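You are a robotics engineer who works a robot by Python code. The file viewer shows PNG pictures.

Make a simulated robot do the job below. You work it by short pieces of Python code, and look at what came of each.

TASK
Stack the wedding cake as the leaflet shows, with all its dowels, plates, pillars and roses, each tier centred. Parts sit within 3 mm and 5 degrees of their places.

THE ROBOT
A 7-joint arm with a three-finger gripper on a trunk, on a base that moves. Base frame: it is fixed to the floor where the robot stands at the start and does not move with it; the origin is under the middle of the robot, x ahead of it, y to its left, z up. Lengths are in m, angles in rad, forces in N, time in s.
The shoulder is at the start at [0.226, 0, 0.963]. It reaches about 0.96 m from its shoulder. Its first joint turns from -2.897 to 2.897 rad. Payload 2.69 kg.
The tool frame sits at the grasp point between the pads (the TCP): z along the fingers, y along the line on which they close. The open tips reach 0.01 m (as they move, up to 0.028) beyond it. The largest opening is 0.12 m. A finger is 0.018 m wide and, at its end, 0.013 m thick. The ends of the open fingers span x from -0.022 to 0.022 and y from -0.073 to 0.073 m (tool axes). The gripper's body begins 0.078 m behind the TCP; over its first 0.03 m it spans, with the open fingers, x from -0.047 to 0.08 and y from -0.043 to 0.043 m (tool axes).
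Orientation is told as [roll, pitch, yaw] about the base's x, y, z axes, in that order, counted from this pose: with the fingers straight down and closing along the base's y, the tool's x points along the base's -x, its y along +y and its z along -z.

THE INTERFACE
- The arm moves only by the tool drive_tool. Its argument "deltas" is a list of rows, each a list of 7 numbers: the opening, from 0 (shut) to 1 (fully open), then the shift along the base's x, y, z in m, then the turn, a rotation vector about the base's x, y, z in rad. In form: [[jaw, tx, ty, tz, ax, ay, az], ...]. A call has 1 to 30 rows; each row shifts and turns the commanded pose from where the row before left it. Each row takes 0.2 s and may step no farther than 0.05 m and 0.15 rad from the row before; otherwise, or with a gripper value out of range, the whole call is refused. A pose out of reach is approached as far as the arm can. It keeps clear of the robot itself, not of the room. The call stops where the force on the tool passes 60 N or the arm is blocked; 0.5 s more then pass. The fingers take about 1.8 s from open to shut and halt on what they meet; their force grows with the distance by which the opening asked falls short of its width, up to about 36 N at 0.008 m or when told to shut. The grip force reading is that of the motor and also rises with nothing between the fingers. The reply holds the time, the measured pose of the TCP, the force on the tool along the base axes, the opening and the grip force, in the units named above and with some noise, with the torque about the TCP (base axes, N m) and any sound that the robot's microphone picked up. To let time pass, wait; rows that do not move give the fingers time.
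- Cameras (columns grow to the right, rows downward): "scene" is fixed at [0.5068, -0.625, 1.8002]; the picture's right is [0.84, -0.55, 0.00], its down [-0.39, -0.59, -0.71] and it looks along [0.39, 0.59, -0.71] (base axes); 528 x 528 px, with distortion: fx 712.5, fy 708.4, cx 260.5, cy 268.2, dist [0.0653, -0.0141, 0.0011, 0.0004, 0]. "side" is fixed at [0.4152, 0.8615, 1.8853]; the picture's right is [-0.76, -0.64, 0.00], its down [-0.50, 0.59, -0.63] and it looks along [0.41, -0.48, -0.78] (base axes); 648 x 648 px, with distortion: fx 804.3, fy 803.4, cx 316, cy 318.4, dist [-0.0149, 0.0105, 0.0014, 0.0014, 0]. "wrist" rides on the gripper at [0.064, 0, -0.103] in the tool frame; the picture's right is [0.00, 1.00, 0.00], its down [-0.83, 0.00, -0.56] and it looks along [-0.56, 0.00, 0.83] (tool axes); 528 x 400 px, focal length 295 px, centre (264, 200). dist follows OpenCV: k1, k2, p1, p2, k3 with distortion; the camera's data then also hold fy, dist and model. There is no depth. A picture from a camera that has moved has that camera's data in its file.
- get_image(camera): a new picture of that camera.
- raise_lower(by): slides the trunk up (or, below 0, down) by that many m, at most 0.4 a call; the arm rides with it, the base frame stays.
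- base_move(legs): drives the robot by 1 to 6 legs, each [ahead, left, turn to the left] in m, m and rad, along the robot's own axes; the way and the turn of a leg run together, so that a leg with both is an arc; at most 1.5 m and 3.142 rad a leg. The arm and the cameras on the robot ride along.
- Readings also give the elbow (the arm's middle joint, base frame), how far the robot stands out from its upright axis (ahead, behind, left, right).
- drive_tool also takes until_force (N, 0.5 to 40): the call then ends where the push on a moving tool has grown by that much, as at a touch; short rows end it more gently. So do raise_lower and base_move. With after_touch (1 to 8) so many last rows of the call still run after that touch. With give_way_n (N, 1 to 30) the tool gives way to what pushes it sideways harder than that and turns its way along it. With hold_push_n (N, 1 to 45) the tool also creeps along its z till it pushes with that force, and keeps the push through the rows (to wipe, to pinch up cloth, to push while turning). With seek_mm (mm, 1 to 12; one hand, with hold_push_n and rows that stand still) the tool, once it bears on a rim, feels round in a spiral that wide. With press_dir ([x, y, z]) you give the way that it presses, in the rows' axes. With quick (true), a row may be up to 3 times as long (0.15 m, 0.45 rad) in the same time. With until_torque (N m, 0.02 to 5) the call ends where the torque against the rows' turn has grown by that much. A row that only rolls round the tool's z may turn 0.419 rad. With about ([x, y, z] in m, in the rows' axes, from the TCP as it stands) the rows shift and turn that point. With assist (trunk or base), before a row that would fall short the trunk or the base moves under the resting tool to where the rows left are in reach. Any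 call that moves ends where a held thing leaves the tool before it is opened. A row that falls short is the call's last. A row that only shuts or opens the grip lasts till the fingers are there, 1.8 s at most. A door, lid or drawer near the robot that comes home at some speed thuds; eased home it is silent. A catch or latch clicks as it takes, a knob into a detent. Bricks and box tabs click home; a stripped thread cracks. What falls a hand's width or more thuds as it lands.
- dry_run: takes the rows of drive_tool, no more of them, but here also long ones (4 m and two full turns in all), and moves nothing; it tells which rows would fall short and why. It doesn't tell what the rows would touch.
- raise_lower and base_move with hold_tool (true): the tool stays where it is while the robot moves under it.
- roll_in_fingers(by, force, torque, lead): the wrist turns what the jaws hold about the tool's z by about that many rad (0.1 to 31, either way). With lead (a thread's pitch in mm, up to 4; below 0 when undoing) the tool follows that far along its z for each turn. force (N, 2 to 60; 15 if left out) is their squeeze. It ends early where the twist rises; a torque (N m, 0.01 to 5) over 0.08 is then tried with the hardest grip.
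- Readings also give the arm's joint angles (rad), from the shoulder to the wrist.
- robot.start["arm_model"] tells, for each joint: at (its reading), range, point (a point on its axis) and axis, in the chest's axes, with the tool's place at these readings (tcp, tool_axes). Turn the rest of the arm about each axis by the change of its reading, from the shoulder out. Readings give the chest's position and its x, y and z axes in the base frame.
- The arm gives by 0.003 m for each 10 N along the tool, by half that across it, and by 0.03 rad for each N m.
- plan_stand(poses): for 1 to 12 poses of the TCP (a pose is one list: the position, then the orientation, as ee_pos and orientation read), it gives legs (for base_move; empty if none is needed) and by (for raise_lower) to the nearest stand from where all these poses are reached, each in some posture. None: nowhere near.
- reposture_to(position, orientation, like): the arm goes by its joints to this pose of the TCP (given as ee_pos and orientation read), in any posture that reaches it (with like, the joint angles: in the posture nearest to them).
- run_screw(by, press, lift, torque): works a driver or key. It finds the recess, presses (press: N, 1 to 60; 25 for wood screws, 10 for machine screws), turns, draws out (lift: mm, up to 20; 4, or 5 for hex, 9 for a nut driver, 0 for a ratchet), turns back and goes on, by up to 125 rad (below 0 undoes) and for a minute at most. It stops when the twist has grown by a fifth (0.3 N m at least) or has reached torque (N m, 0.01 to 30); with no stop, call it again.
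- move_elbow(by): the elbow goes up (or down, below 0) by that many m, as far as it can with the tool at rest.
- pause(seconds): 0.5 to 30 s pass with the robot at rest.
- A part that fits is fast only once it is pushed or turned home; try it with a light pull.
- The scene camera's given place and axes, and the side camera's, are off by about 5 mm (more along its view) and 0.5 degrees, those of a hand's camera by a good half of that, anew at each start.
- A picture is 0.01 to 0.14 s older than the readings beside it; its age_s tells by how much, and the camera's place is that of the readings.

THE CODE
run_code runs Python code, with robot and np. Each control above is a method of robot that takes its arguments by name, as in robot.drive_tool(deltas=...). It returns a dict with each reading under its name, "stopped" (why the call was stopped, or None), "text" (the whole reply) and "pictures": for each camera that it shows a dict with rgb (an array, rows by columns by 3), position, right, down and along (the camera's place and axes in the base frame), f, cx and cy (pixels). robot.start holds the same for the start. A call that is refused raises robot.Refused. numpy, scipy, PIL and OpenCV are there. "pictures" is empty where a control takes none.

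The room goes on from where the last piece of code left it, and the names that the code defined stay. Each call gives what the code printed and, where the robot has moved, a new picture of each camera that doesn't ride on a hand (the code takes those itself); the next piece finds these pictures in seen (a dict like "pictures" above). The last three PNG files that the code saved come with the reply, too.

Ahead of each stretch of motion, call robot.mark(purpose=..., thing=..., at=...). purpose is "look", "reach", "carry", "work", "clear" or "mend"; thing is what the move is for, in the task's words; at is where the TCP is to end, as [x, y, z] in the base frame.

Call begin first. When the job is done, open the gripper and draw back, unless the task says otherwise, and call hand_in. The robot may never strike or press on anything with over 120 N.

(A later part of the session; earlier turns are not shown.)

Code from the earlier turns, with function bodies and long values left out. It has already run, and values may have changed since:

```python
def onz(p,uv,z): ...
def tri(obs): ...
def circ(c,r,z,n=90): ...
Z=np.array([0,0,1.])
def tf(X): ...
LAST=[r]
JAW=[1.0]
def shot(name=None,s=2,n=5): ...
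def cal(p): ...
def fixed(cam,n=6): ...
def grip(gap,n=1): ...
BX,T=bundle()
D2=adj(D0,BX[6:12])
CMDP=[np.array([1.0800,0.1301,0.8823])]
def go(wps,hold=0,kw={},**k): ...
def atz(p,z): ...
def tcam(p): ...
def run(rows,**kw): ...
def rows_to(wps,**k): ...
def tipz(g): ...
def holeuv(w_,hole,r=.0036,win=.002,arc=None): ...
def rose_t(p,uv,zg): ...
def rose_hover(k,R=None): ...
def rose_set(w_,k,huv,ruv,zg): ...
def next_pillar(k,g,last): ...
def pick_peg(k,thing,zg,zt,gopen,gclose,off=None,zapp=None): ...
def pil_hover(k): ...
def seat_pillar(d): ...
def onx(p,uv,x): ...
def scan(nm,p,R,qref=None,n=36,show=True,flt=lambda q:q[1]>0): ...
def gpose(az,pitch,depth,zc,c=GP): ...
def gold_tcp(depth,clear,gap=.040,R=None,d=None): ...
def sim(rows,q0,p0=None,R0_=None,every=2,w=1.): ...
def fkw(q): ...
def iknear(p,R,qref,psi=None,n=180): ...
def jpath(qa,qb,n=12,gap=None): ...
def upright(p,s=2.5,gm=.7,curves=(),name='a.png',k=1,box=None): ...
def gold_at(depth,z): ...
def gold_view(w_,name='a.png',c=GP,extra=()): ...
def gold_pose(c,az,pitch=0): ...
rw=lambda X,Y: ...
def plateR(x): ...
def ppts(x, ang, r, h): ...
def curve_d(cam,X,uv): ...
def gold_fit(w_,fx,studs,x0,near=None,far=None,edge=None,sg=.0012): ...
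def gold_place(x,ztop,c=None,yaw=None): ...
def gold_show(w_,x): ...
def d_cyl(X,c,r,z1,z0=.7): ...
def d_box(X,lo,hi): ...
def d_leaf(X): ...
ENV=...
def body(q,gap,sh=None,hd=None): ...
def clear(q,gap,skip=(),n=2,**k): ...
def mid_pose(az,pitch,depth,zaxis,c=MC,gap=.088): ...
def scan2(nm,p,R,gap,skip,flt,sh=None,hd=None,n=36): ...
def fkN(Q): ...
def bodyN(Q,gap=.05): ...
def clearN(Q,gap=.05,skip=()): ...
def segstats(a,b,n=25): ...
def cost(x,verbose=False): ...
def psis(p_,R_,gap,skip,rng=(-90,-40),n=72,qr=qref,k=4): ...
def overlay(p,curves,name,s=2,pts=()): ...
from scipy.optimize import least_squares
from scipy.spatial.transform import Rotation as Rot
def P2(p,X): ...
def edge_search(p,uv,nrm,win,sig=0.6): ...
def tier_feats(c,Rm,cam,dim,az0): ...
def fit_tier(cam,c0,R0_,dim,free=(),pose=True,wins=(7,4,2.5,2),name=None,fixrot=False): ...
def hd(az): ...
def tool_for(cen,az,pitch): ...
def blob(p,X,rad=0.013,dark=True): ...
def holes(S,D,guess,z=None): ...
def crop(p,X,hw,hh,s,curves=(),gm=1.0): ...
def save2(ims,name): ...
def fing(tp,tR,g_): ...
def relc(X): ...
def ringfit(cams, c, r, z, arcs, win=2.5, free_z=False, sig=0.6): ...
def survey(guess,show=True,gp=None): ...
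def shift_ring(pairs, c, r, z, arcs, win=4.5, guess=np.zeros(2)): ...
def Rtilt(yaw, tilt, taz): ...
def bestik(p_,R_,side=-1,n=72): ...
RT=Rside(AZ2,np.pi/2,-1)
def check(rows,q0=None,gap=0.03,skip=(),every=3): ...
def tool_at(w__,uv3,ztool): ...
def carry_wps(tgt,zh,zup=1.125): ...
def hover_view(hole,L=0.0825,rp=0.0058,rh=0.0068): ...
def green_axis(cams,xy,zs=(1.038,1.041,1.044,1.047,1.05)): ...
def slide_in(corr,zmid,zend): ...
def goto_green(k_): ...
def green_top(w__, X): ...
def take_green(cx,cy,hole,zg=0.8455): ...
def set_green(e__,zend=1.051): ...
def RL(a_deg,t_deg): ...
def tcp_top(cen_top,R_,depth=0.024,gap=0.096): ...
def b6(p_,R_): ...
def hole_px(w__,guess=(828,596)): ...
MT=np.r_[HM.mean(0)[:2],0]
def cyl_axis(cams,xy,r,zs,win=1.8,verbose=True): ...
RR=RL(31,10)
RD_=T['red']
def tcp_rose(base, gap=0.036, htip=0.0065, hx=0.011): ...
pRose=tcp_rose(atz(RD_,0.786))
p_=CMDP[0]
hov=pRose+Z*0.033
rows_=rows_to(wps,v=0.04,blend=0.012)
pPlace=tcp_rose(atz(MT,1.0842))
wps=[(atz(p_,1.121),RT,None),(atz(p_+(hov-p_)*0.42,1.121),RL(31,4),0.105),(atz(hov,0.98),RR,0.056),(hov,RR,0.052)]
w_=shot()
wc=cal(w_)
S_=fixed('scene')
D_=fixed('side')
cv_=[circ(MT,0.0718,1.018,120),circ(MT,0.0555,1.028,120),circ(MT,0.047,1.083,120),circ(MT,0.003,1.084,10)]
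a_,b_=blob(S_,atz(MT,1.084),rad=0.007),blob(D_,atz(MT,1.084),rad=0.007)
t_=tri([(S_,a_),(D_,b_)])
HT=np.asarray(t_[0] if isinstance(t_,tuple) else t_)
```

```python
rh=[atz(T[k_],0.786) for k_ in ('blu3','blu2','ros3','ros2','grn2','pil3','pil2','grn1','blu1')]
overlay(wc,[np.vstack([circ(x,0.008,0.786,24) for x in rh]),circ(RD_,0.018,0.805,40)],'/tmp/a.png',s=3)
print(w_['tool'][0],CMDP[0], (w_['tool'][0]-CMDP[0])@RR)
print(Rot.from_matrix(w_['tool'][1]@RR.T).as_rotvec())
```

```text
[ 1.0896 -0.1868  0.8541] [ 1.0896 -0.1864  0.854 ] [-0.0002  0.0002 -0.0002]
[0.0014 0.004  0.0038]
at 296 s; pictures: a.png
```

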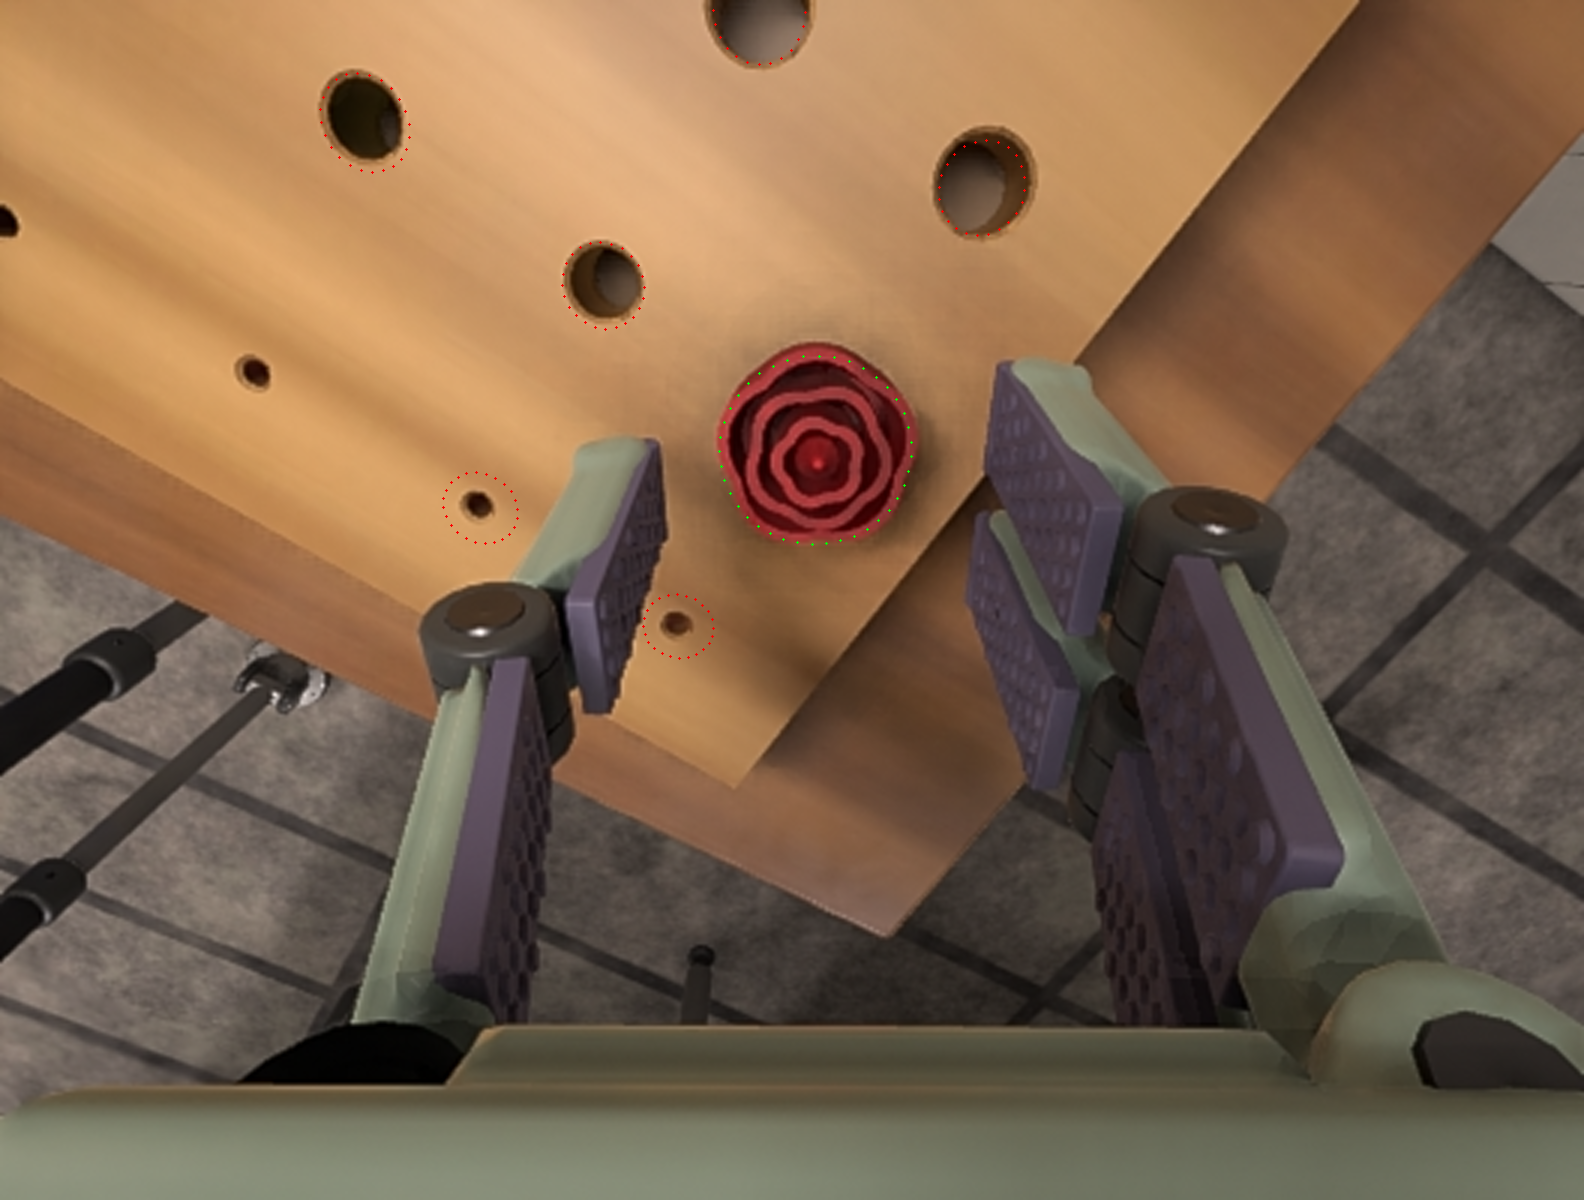

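```python
pg=pRose+hd(np.radians(31))*0.0008
go([(pg+Z*0.008,RR,None),(pg,RR,0.05)],v=0.01)
wr0=shot()
grip(0.032)
wr1=shot()
save2([crop(cal(wr0),atz(RD_,0.80),75,70,6,[circ(RD_,0.018,0.805,40)]),crop(cal(wr1),atz(RD_,0.80),75,70,6,[circ(RD_,0.018,0.805,40)])],'/tmp/a.png')
```

```text
t 297.1 pos [1.0905, -0.1837, 0.8211] ori [-0.002, 0.172, -2.339] F [0.2, 0.0, 0.0] T [0.0, 0.02, 0.01] gap 0.0498 gf 0.1 
      ee-cmd [0.42 0.91 0.57] cam-cmd [-0.29  1.04 -0.76]
t 298.1 pos [1.0905, -0.1837, 0.8211] ori [-0.002, 0.172, -2.339] F [0.4, 0.3, 0.0] T [0.0, 0.0, 0.0] gap 0.0357 gf 11.9 
   > mean force: [-0.08, 0.22, -0.22]
      ee-cmd [0.33 0.29 0.54] cam-cmd [-0.45  0.41 -0.78]
at 298 s; pictures: scene, side, a.png
```

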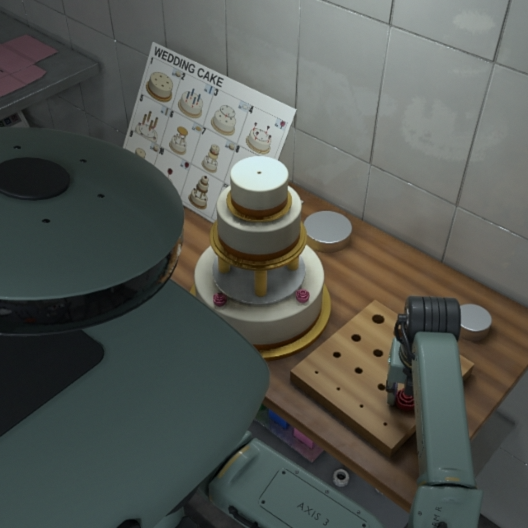

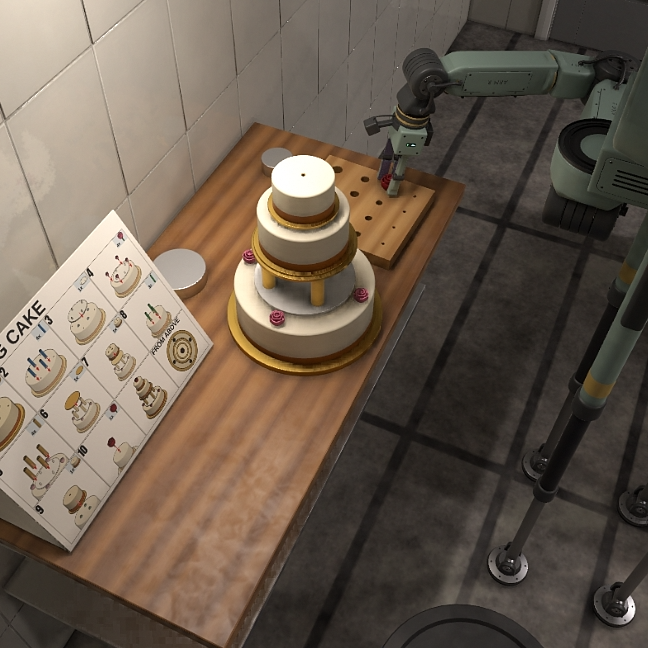

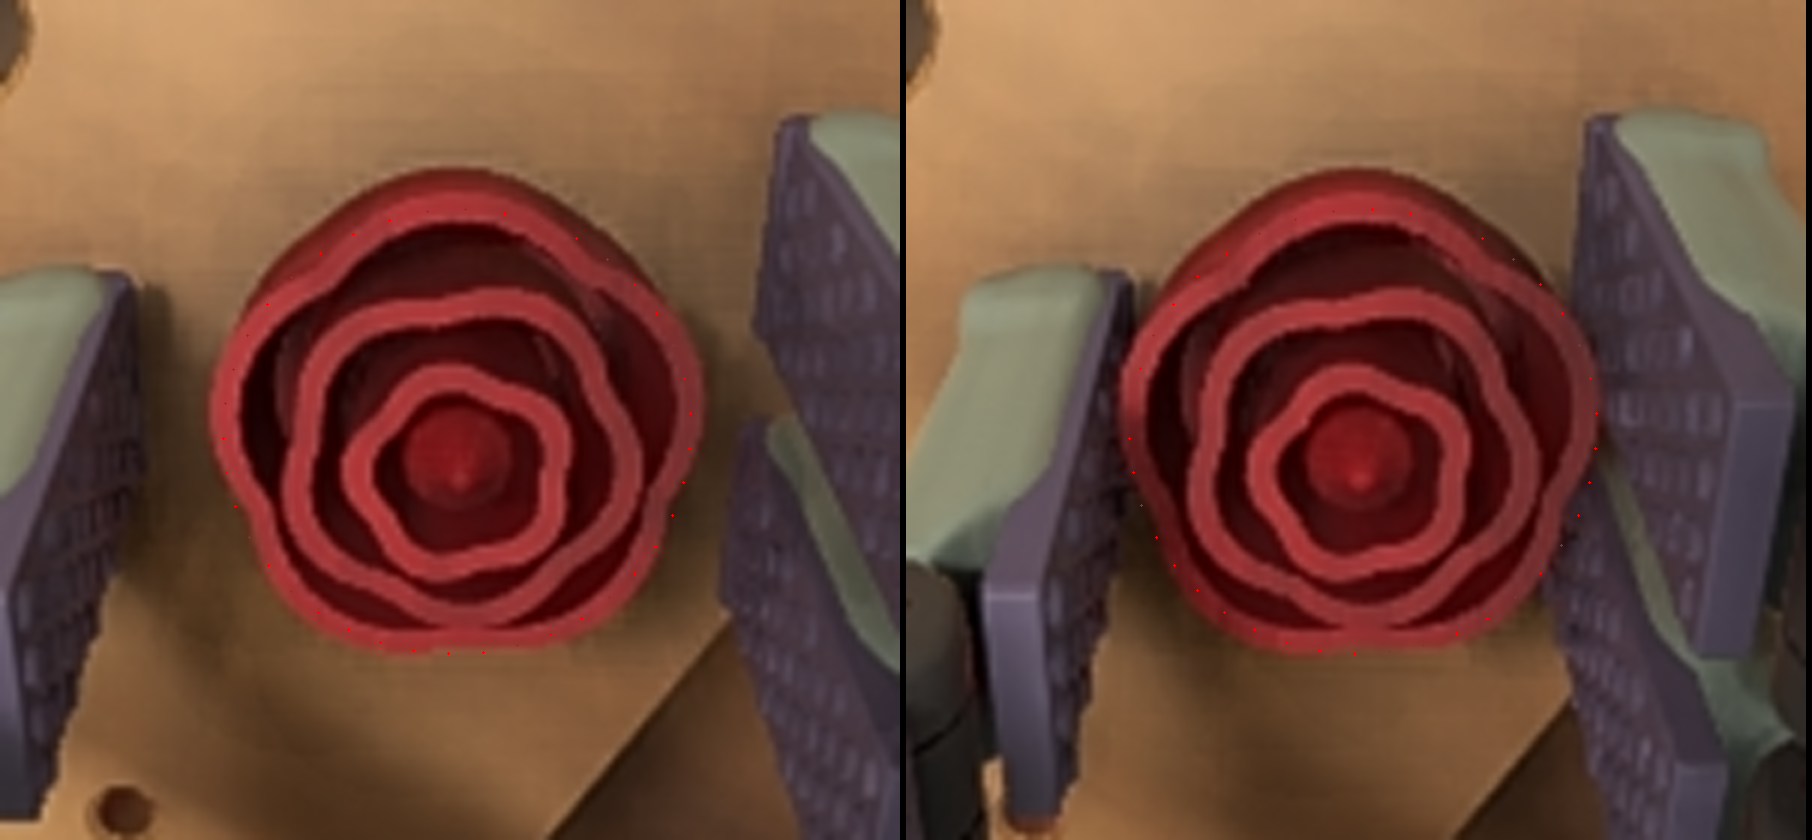

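```python
pPl=pg+(HT-atz(RD_,0.786))+RT@np.array([-0.0005,-0.0005,0])
robot.mark(purpose='carry',thing='red rose',at=[float(x) for x in pPl])
p_=CMDP[0]; dl=pPl-p_
wps=[(atz(p_,0.88),RR,None),(atz(p_+dl*0.12,1.02),RR,None),(atz(p_+dl*0.5,1.145),RR,None),(atz(p_+dl*0.72,1.154),RR,None),(atz(pPl,1.151),RR,None)]
rows_=rows_to(wps,v=0.036,acc=0.009); qn=check(rows_,every=2)
d_=robot.dry_run(deltas=[list(map(float,x)) for x in rows_])['text']; print(d_)
def rose_view():
    w__=shot(); S__=fixed('scene'); D__=fixed('side')
    tp,tR=w__['tool']; base=tp+(atz(RD_,0.786)-pg)
    cv_=[circ(base,0.018,base[2]+0.019,40),circ(HT,0.003,HT[2],12),np.array([atz(HT,z_) for z_ in np.arange(1.085,1.15,0.002)]),circ(HT,0.047,HT[2]-0.001,90)]
    save2([crop(S__,HT+Z*0.025,33,34,14,cv_,0.8),crop(D__,HT+Z*0.025,36,34,14,cv_)],'/tmp/a.png')
    overlay(cal(w__),cv_,'/tmp/b.png',s=3)
    return w__,S__,D__
if 'every row' in d_:
    go(wps,v=0.036,acc=0.009); print(LAST[0]['joint angles'])
    w_,S_,D_=rose_view()
```

```text
0 [-0.026 -0.353  0.826] [ 1.58  1.52 -1.44  2.24 -1.55  1.53  0.11] m0.32 -96 [(-0.002, 'red', 'finger'), (0.007, 'rack', 'finger')]
2 [-0.026 -0.353  0.862] [ 1.57  1.56 -1.36  2.23 -1.47  1.57  0.11] m0.34 -96 [(0.012, 'green', 'finger'), (0.014, 'red', 'finger')]
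4 [-0.025 -0.339  0.926] [ 1.52  1.64 -1.21  2.19 -1.33  1.65  0.16] m0.36 -96 [(0.062, 'green', 'finger'), (0.078, 'red', 'finger')]
6 [-0.024 -0.319  0.993] [ 1.46  1.73 -1.08  2.12 -1.2   1.72  0.21] m0.28 -96 [(0.127, 'green', 'finger'), (0.144, 'red', 'finger')]
8 [-0.022 -0.281  1.048] [ 1.37  1.84 -0.99  2.04 -1.09  1.75  0.29] m0.25 -93 [(0.161, 'upper', 'finger'), (0.18, 'green', 'finger')]
10 [-0.018 -0.23   1.096] [ 1.24  1.95 -0.94  1.96 -1.01  1.79  0.4 ] m0.22 -90 [(0.121, 'upper', 'finger'), (0.15, 'toptier', 'finger')]
12 [-0.015 -0.179  1.142] [ 1.07  2.02 -0.89  1.85 -0.98  1.86  0.51] m0.14 -90 [(0.104, 'toptier', 'finger'), (0.112, 'upper', 'finger')]
14 [-0.01  -0.111  1.153] [ 0.85  2.03 -0.9   1.79 -1.02  1.9   0.67] m0.11 -90 [(0.052, 'toptier', 'finger'), (0.103, 'upper', 'finger')]
16 [-0.006 -0.045  1.152] [ 0.67  2.07 -0.97  1.72 -1.06  1.88  0.77] m0.10 -87 [(0.039, 'toptier', 'finger'), (0.1, 'upper', 'finger')]
18 [-0.004 -0.009  1.151] [ 0.55  2.07 -1.    1.68 -1.09  1.89  0.82] m0.09 -87 [(0.035, 'toptier', 'finger'), (0.099, 'upper', 'finger')]
19 [-0.003 -0.003  1.151] [ 0.53  2.07 -1.01  1.67 -1.1   1.89  0.82] m0.09 -87 [(0.035, 'toptier', 'finger'), (0.099, 'upper', 'finger')]
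every row is in reach
t 302.4 pos [1.0205, 0.1595, 1.1509] ori [-0.002, 0.172, -2.34] F [-0.6, 0.3, 1.0] T [-0.04, 0.0, 0.02] gap 0.0357 gf 11.8 
      ee-cmd [-1.44  0.02 -0.1 ] cam-cmd [-1.66  1.78  0.09]
[0.571, 2.131, -1.047, 1.665, -1.04, 1.834, 0.792]
at 302 s; pictures: scene, side, a.png, b.png
```

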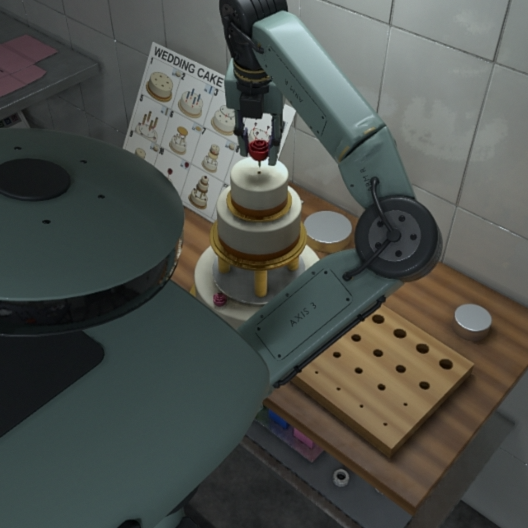

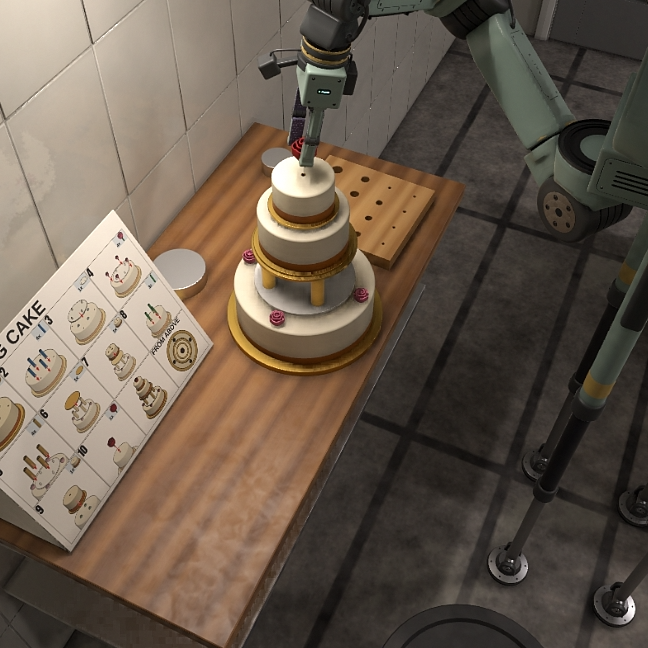

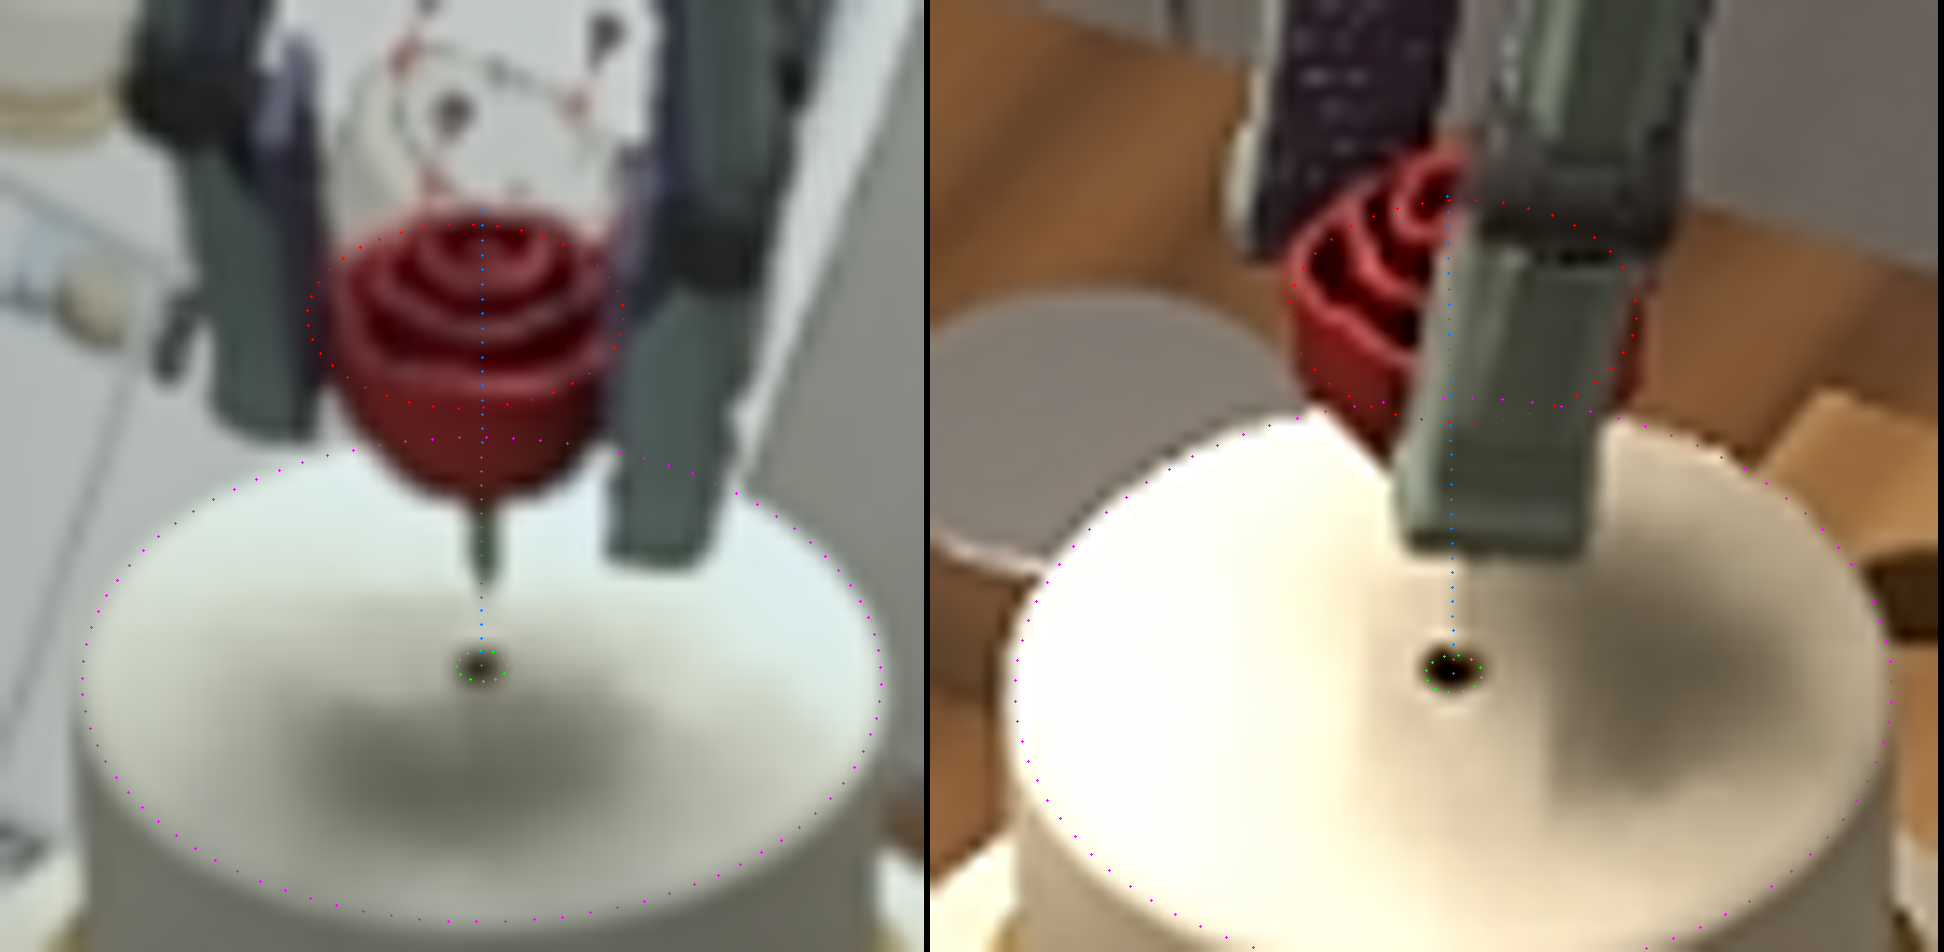

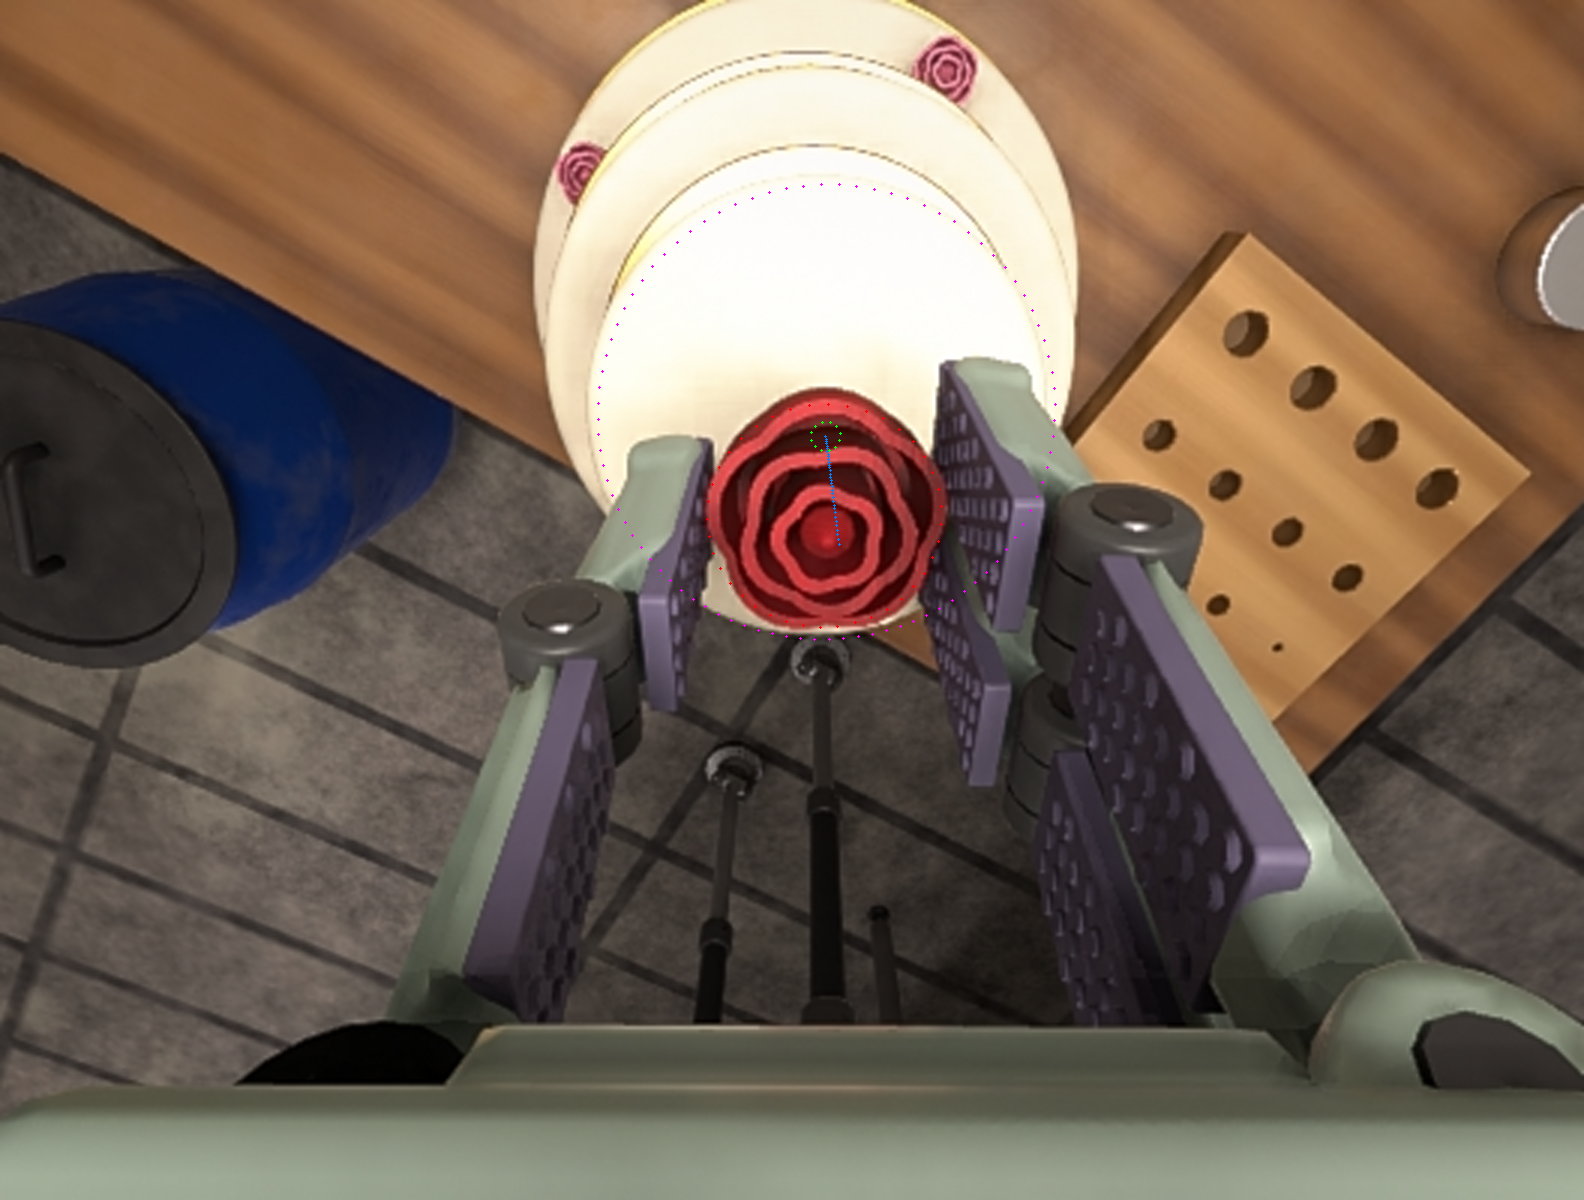

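```python
# (1) the rose's base in the tool frame, from the rack holes in the picture taken at the grasp
def dark_centre(p,uv,r):
    im=np.asarray(p['f64'],float)[...,0]; yy,xx=np.mgrid[0:im.shape[0],0:im.shape[1]]
    for _ in range(4):
        m_=np.hypot(xx-uv[0],yy-uv[1])<r; hi=np.percentile(im[m_],80); lo=im[m_].min()
        ww=np.clip((hi-im)/(hi-lo)*4-0.6,0,1)*m_; uv=np.array([(ww*xx).sum(),(ww*yy).sum()])/ww.sum()
    return uv
S3,D3=S_,D_
rackh={}
for k_,rr in (('blu3',.009),('blu2',.009),('grn2',.0075),('grn1',.0075),('ros3',.003),('ros2',.003),('red',.003)):
    X=atz(T[k_],0.786); a_,b_=blob(S3,X,rad=rr+0.006),blob(D3,X,rad=rr+0.006)
    rackh[k_]=(np.asarray(onz(S3,a_,0.786)).ravel()+np.asarray(onz(D3,b_,0.786)).ravel())/2
    print(k_,((rackh[k_]-X)*1e3).round(1))
def circ_fit_tool(w__,c0,r,nrm,arcs,win=3):
    ct=tcam(w__); e1=np.cross([0,1,0],nrm); e1/=np.linalg.norm(e1); e2=np.cross(nrm,e1)
    a_=np.radians(np.concatenate([np.arange(lo,hi,4.) for lo,hi in arcs])); E=np.cos(a_)[:,None]*e1+np.sin(a_)[:,None]*e2
    x=np.array([0,0,r])
    for wn in (win*1.7,win,1.5):
        X=c0+x[0]*e1+x[1]*e2+x[2]*E; uv=P2(ct,X); tg=P2(ct,X+1e-4*np.cross(nrm,E))-uv; tg/=np.linalg.norm(tg,axis=1)[:,None]; nr=np.c_[tg[:,1],-tg[:,0]]
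        ob,st=edge_search(ct,uv,nr,wn); ok=st>5
        x=least_squares(lambda y:((P2(ct,c0+y[0]*e1+y[1]*e2+y[2]*E)-ob)*nr).sum(1)[ok],x,loss='cauchy',f_scale=0.3,x_scale=1e-3).x
    return c0+x[0]*e1+x[1]*e2,x[2],ok.sum()
tp1,tR1=wr1['tool']; n1=tR1.T@(-Z)
est=[]
for k_,rr in (('blu3',.0092),('grn2',.0075),('blu2',.0092),('ros3',.0035)):
    c0=(atz(T[k_],0.786)-tp1)@tR1
    try:
        c_,r__,n_=circ_fit_tool(wr1,c0,rr,n1,[(0,360)]); print(k_,((c_-c0)*1e3).round(1),round(r__,4),n_); est.append(c_-c0)
    except Exception as ex: print(k_,ex)
baseT=(atz(RD_,0.786)-tp1)@tR1+np.median(est,0); print('rose base in tool',baseT)
tp,tR=w_['tool']; n2=tR.T@(-Z); c0=(HT-Z*0.002-tp)@tR
c_,r__,n_=circ_fit_tool(w_,c0,0.048,n2,[(-115,-70),(-30,30),(50,70),(135,150),(205,225)]); print(((c_-c0)*1e3).round(1),r__,n_)
off=tR@(baseT-c_); print('rose - hole (x,y as RT)',(off@RT*1e3).round(1))
overlay(cal(wr1),[np.vstack([circ(atz(T[k_],0.786),0.009,0.786,24) for k_ in ('blu3','blu2','grn2','ros3')])],'/tmp/a.png',s=3)
# (2) side camera: outline of the rose in the rack at the start against its axis
save2([crop(D2,atz(RD_,0.805),16,16,24,[np.array([atz(rackh['red'],z_) for z_ in np.arange(0.786,0.82,0.002)]),circ(rackh['red'],0.018,0.805,40)]),
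       crop(D_,HT+Z*0.05,20,16,24,[np.array([atz(HT,z_) for z_ in np.arange(1.11,1.15,0.002)]),circ(HT,0.018,1.1355,40),fing(tp,tR,0.0357)])],'/tmp/b.png')
```

```text
blu3 [-0.1 -0.3  0. ]
blu2 [-0.2 -0.2  0. ]
grn2 [-0.2 -0.2  0. ]
grn1 [-0.2 -0.1  0. ]
ros3 [ 0.3 -0.1  0. ]
ros2 [0.6 0.2 0. ]
red [ 0.2 -0.1  0. ]
blu3 [ 1.1 -0.4  0.2] 0.0091 85
grn2 [ 0.9 -0.   0.2] 0.0068 80
blu2 [ 1.1 -0.2  0.2] 0.0097 33
ros3 [ 1.  -0.6  0.2] 0.0028 59
rose base in tool [-0.0021  0.0004  0.0347]
[ 2.4 -2.2  0.4] 0.04661427515002261 34
rose - hole (x,y as RT) [ -3.2   0.9 -33.5]
at 302 s; pictures: a.png, b.png
```

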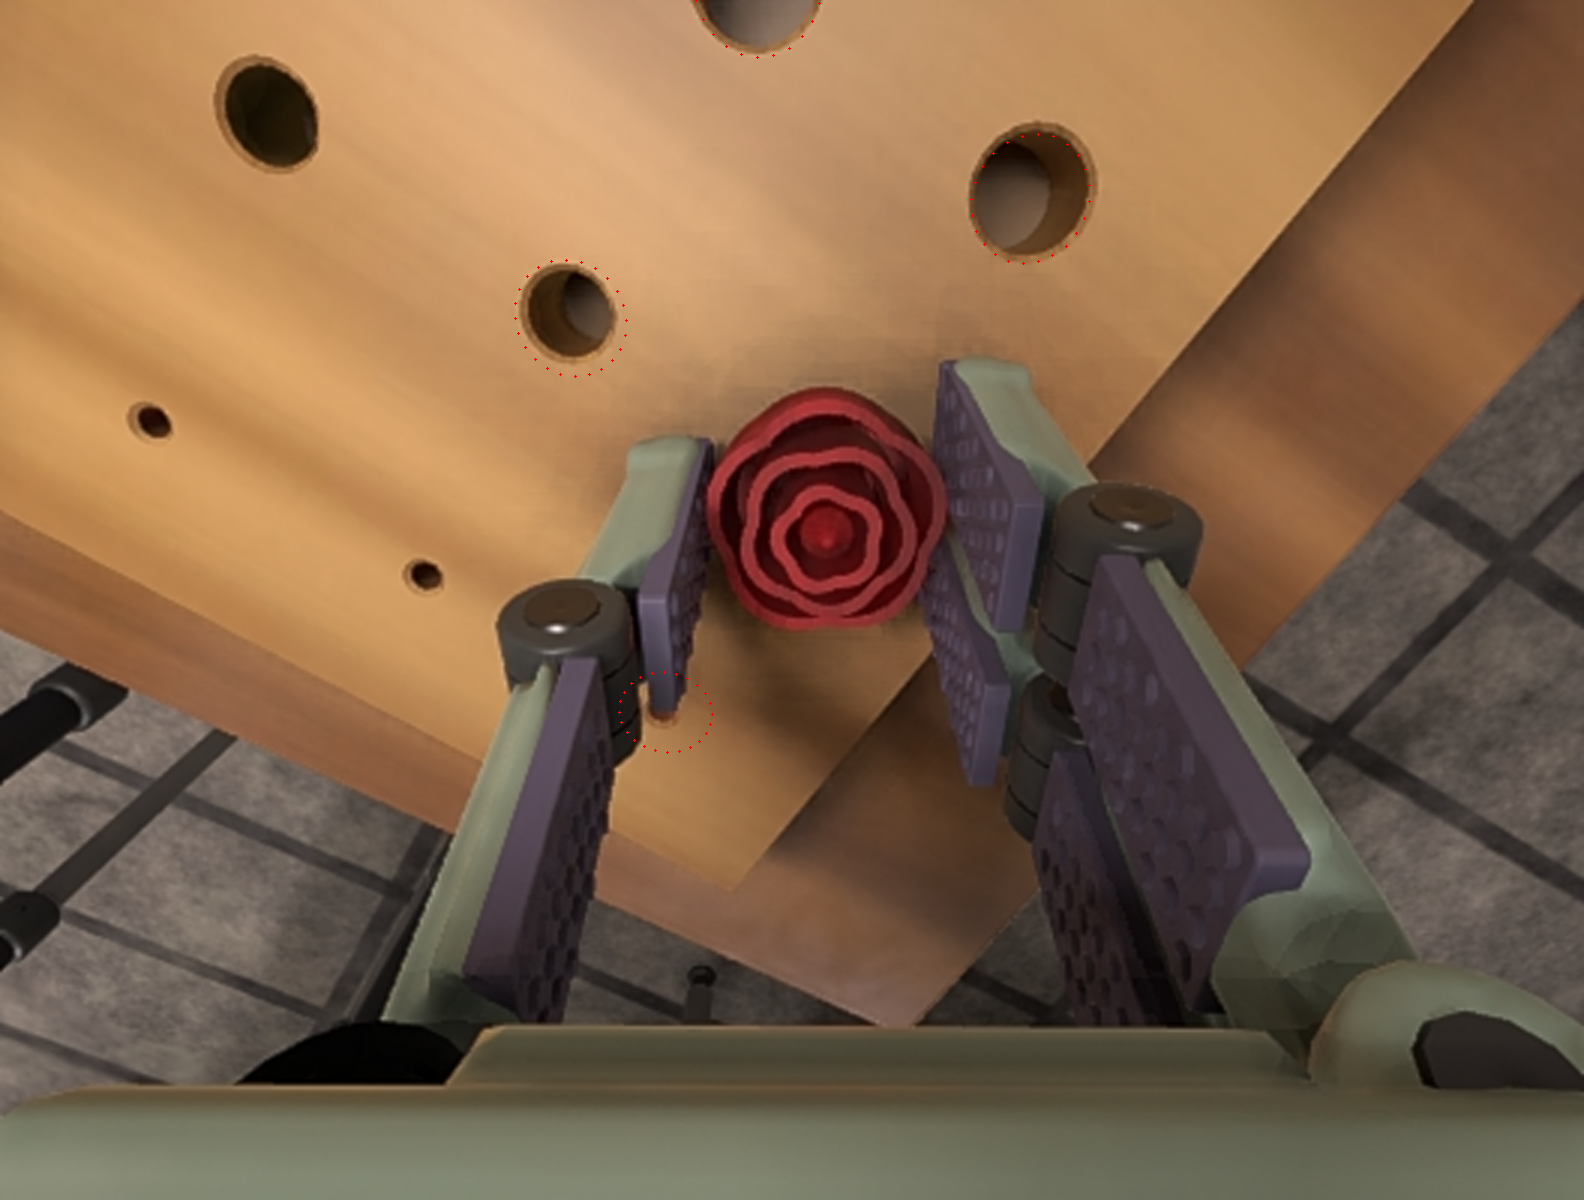

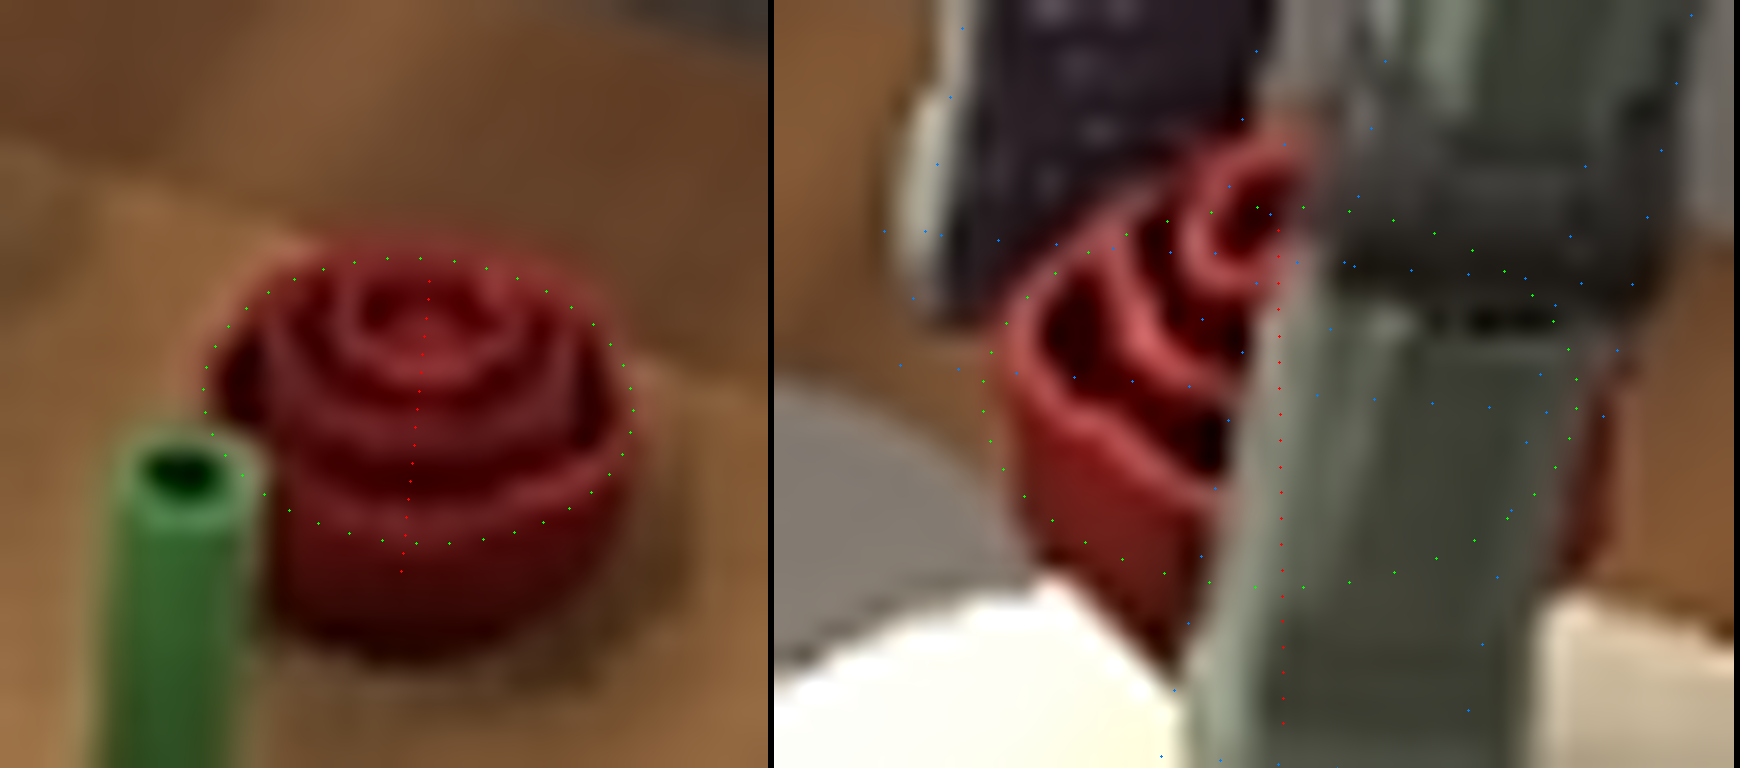

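```python
go([(CMDP[0]+RT@np.array([0.0024,-0.0006,0])-Z*0.009,RR,None)],v=0.004)
w_,S_,D_=rose_view()
tp,tR=w_['tool']
save2([crop(S_,HT+Z*0.02,16,20,22,[np.array([atz(HT,z_) for z_ in np.arange(1.085,1.14,0.002)])],0.8),
       crop(D_,HT+Z*0.025,20,20,22,[np.array([atz(HT,z_) for z_ in np.arange(1.085,1.14,0.002)]),circ(HT,0.018,tp[2]-0.0125,40)])],'/tmp/b.png')
```

```text
t 303.4 pos [1.023, 0.162, 1.1419] ori [-0.002, 0.172, -2.339] F [-0.3, 0.9, -0.2] T [-0.01, -0.02, 0.0] gap 0.0357 gf 12.1 
      ee-cmd [ 0.86 -0.43 -0.08] cam-cmd [-0.16  1.3   0.14]
at 303 s; pictures: scene, side, a.png, b.png
```

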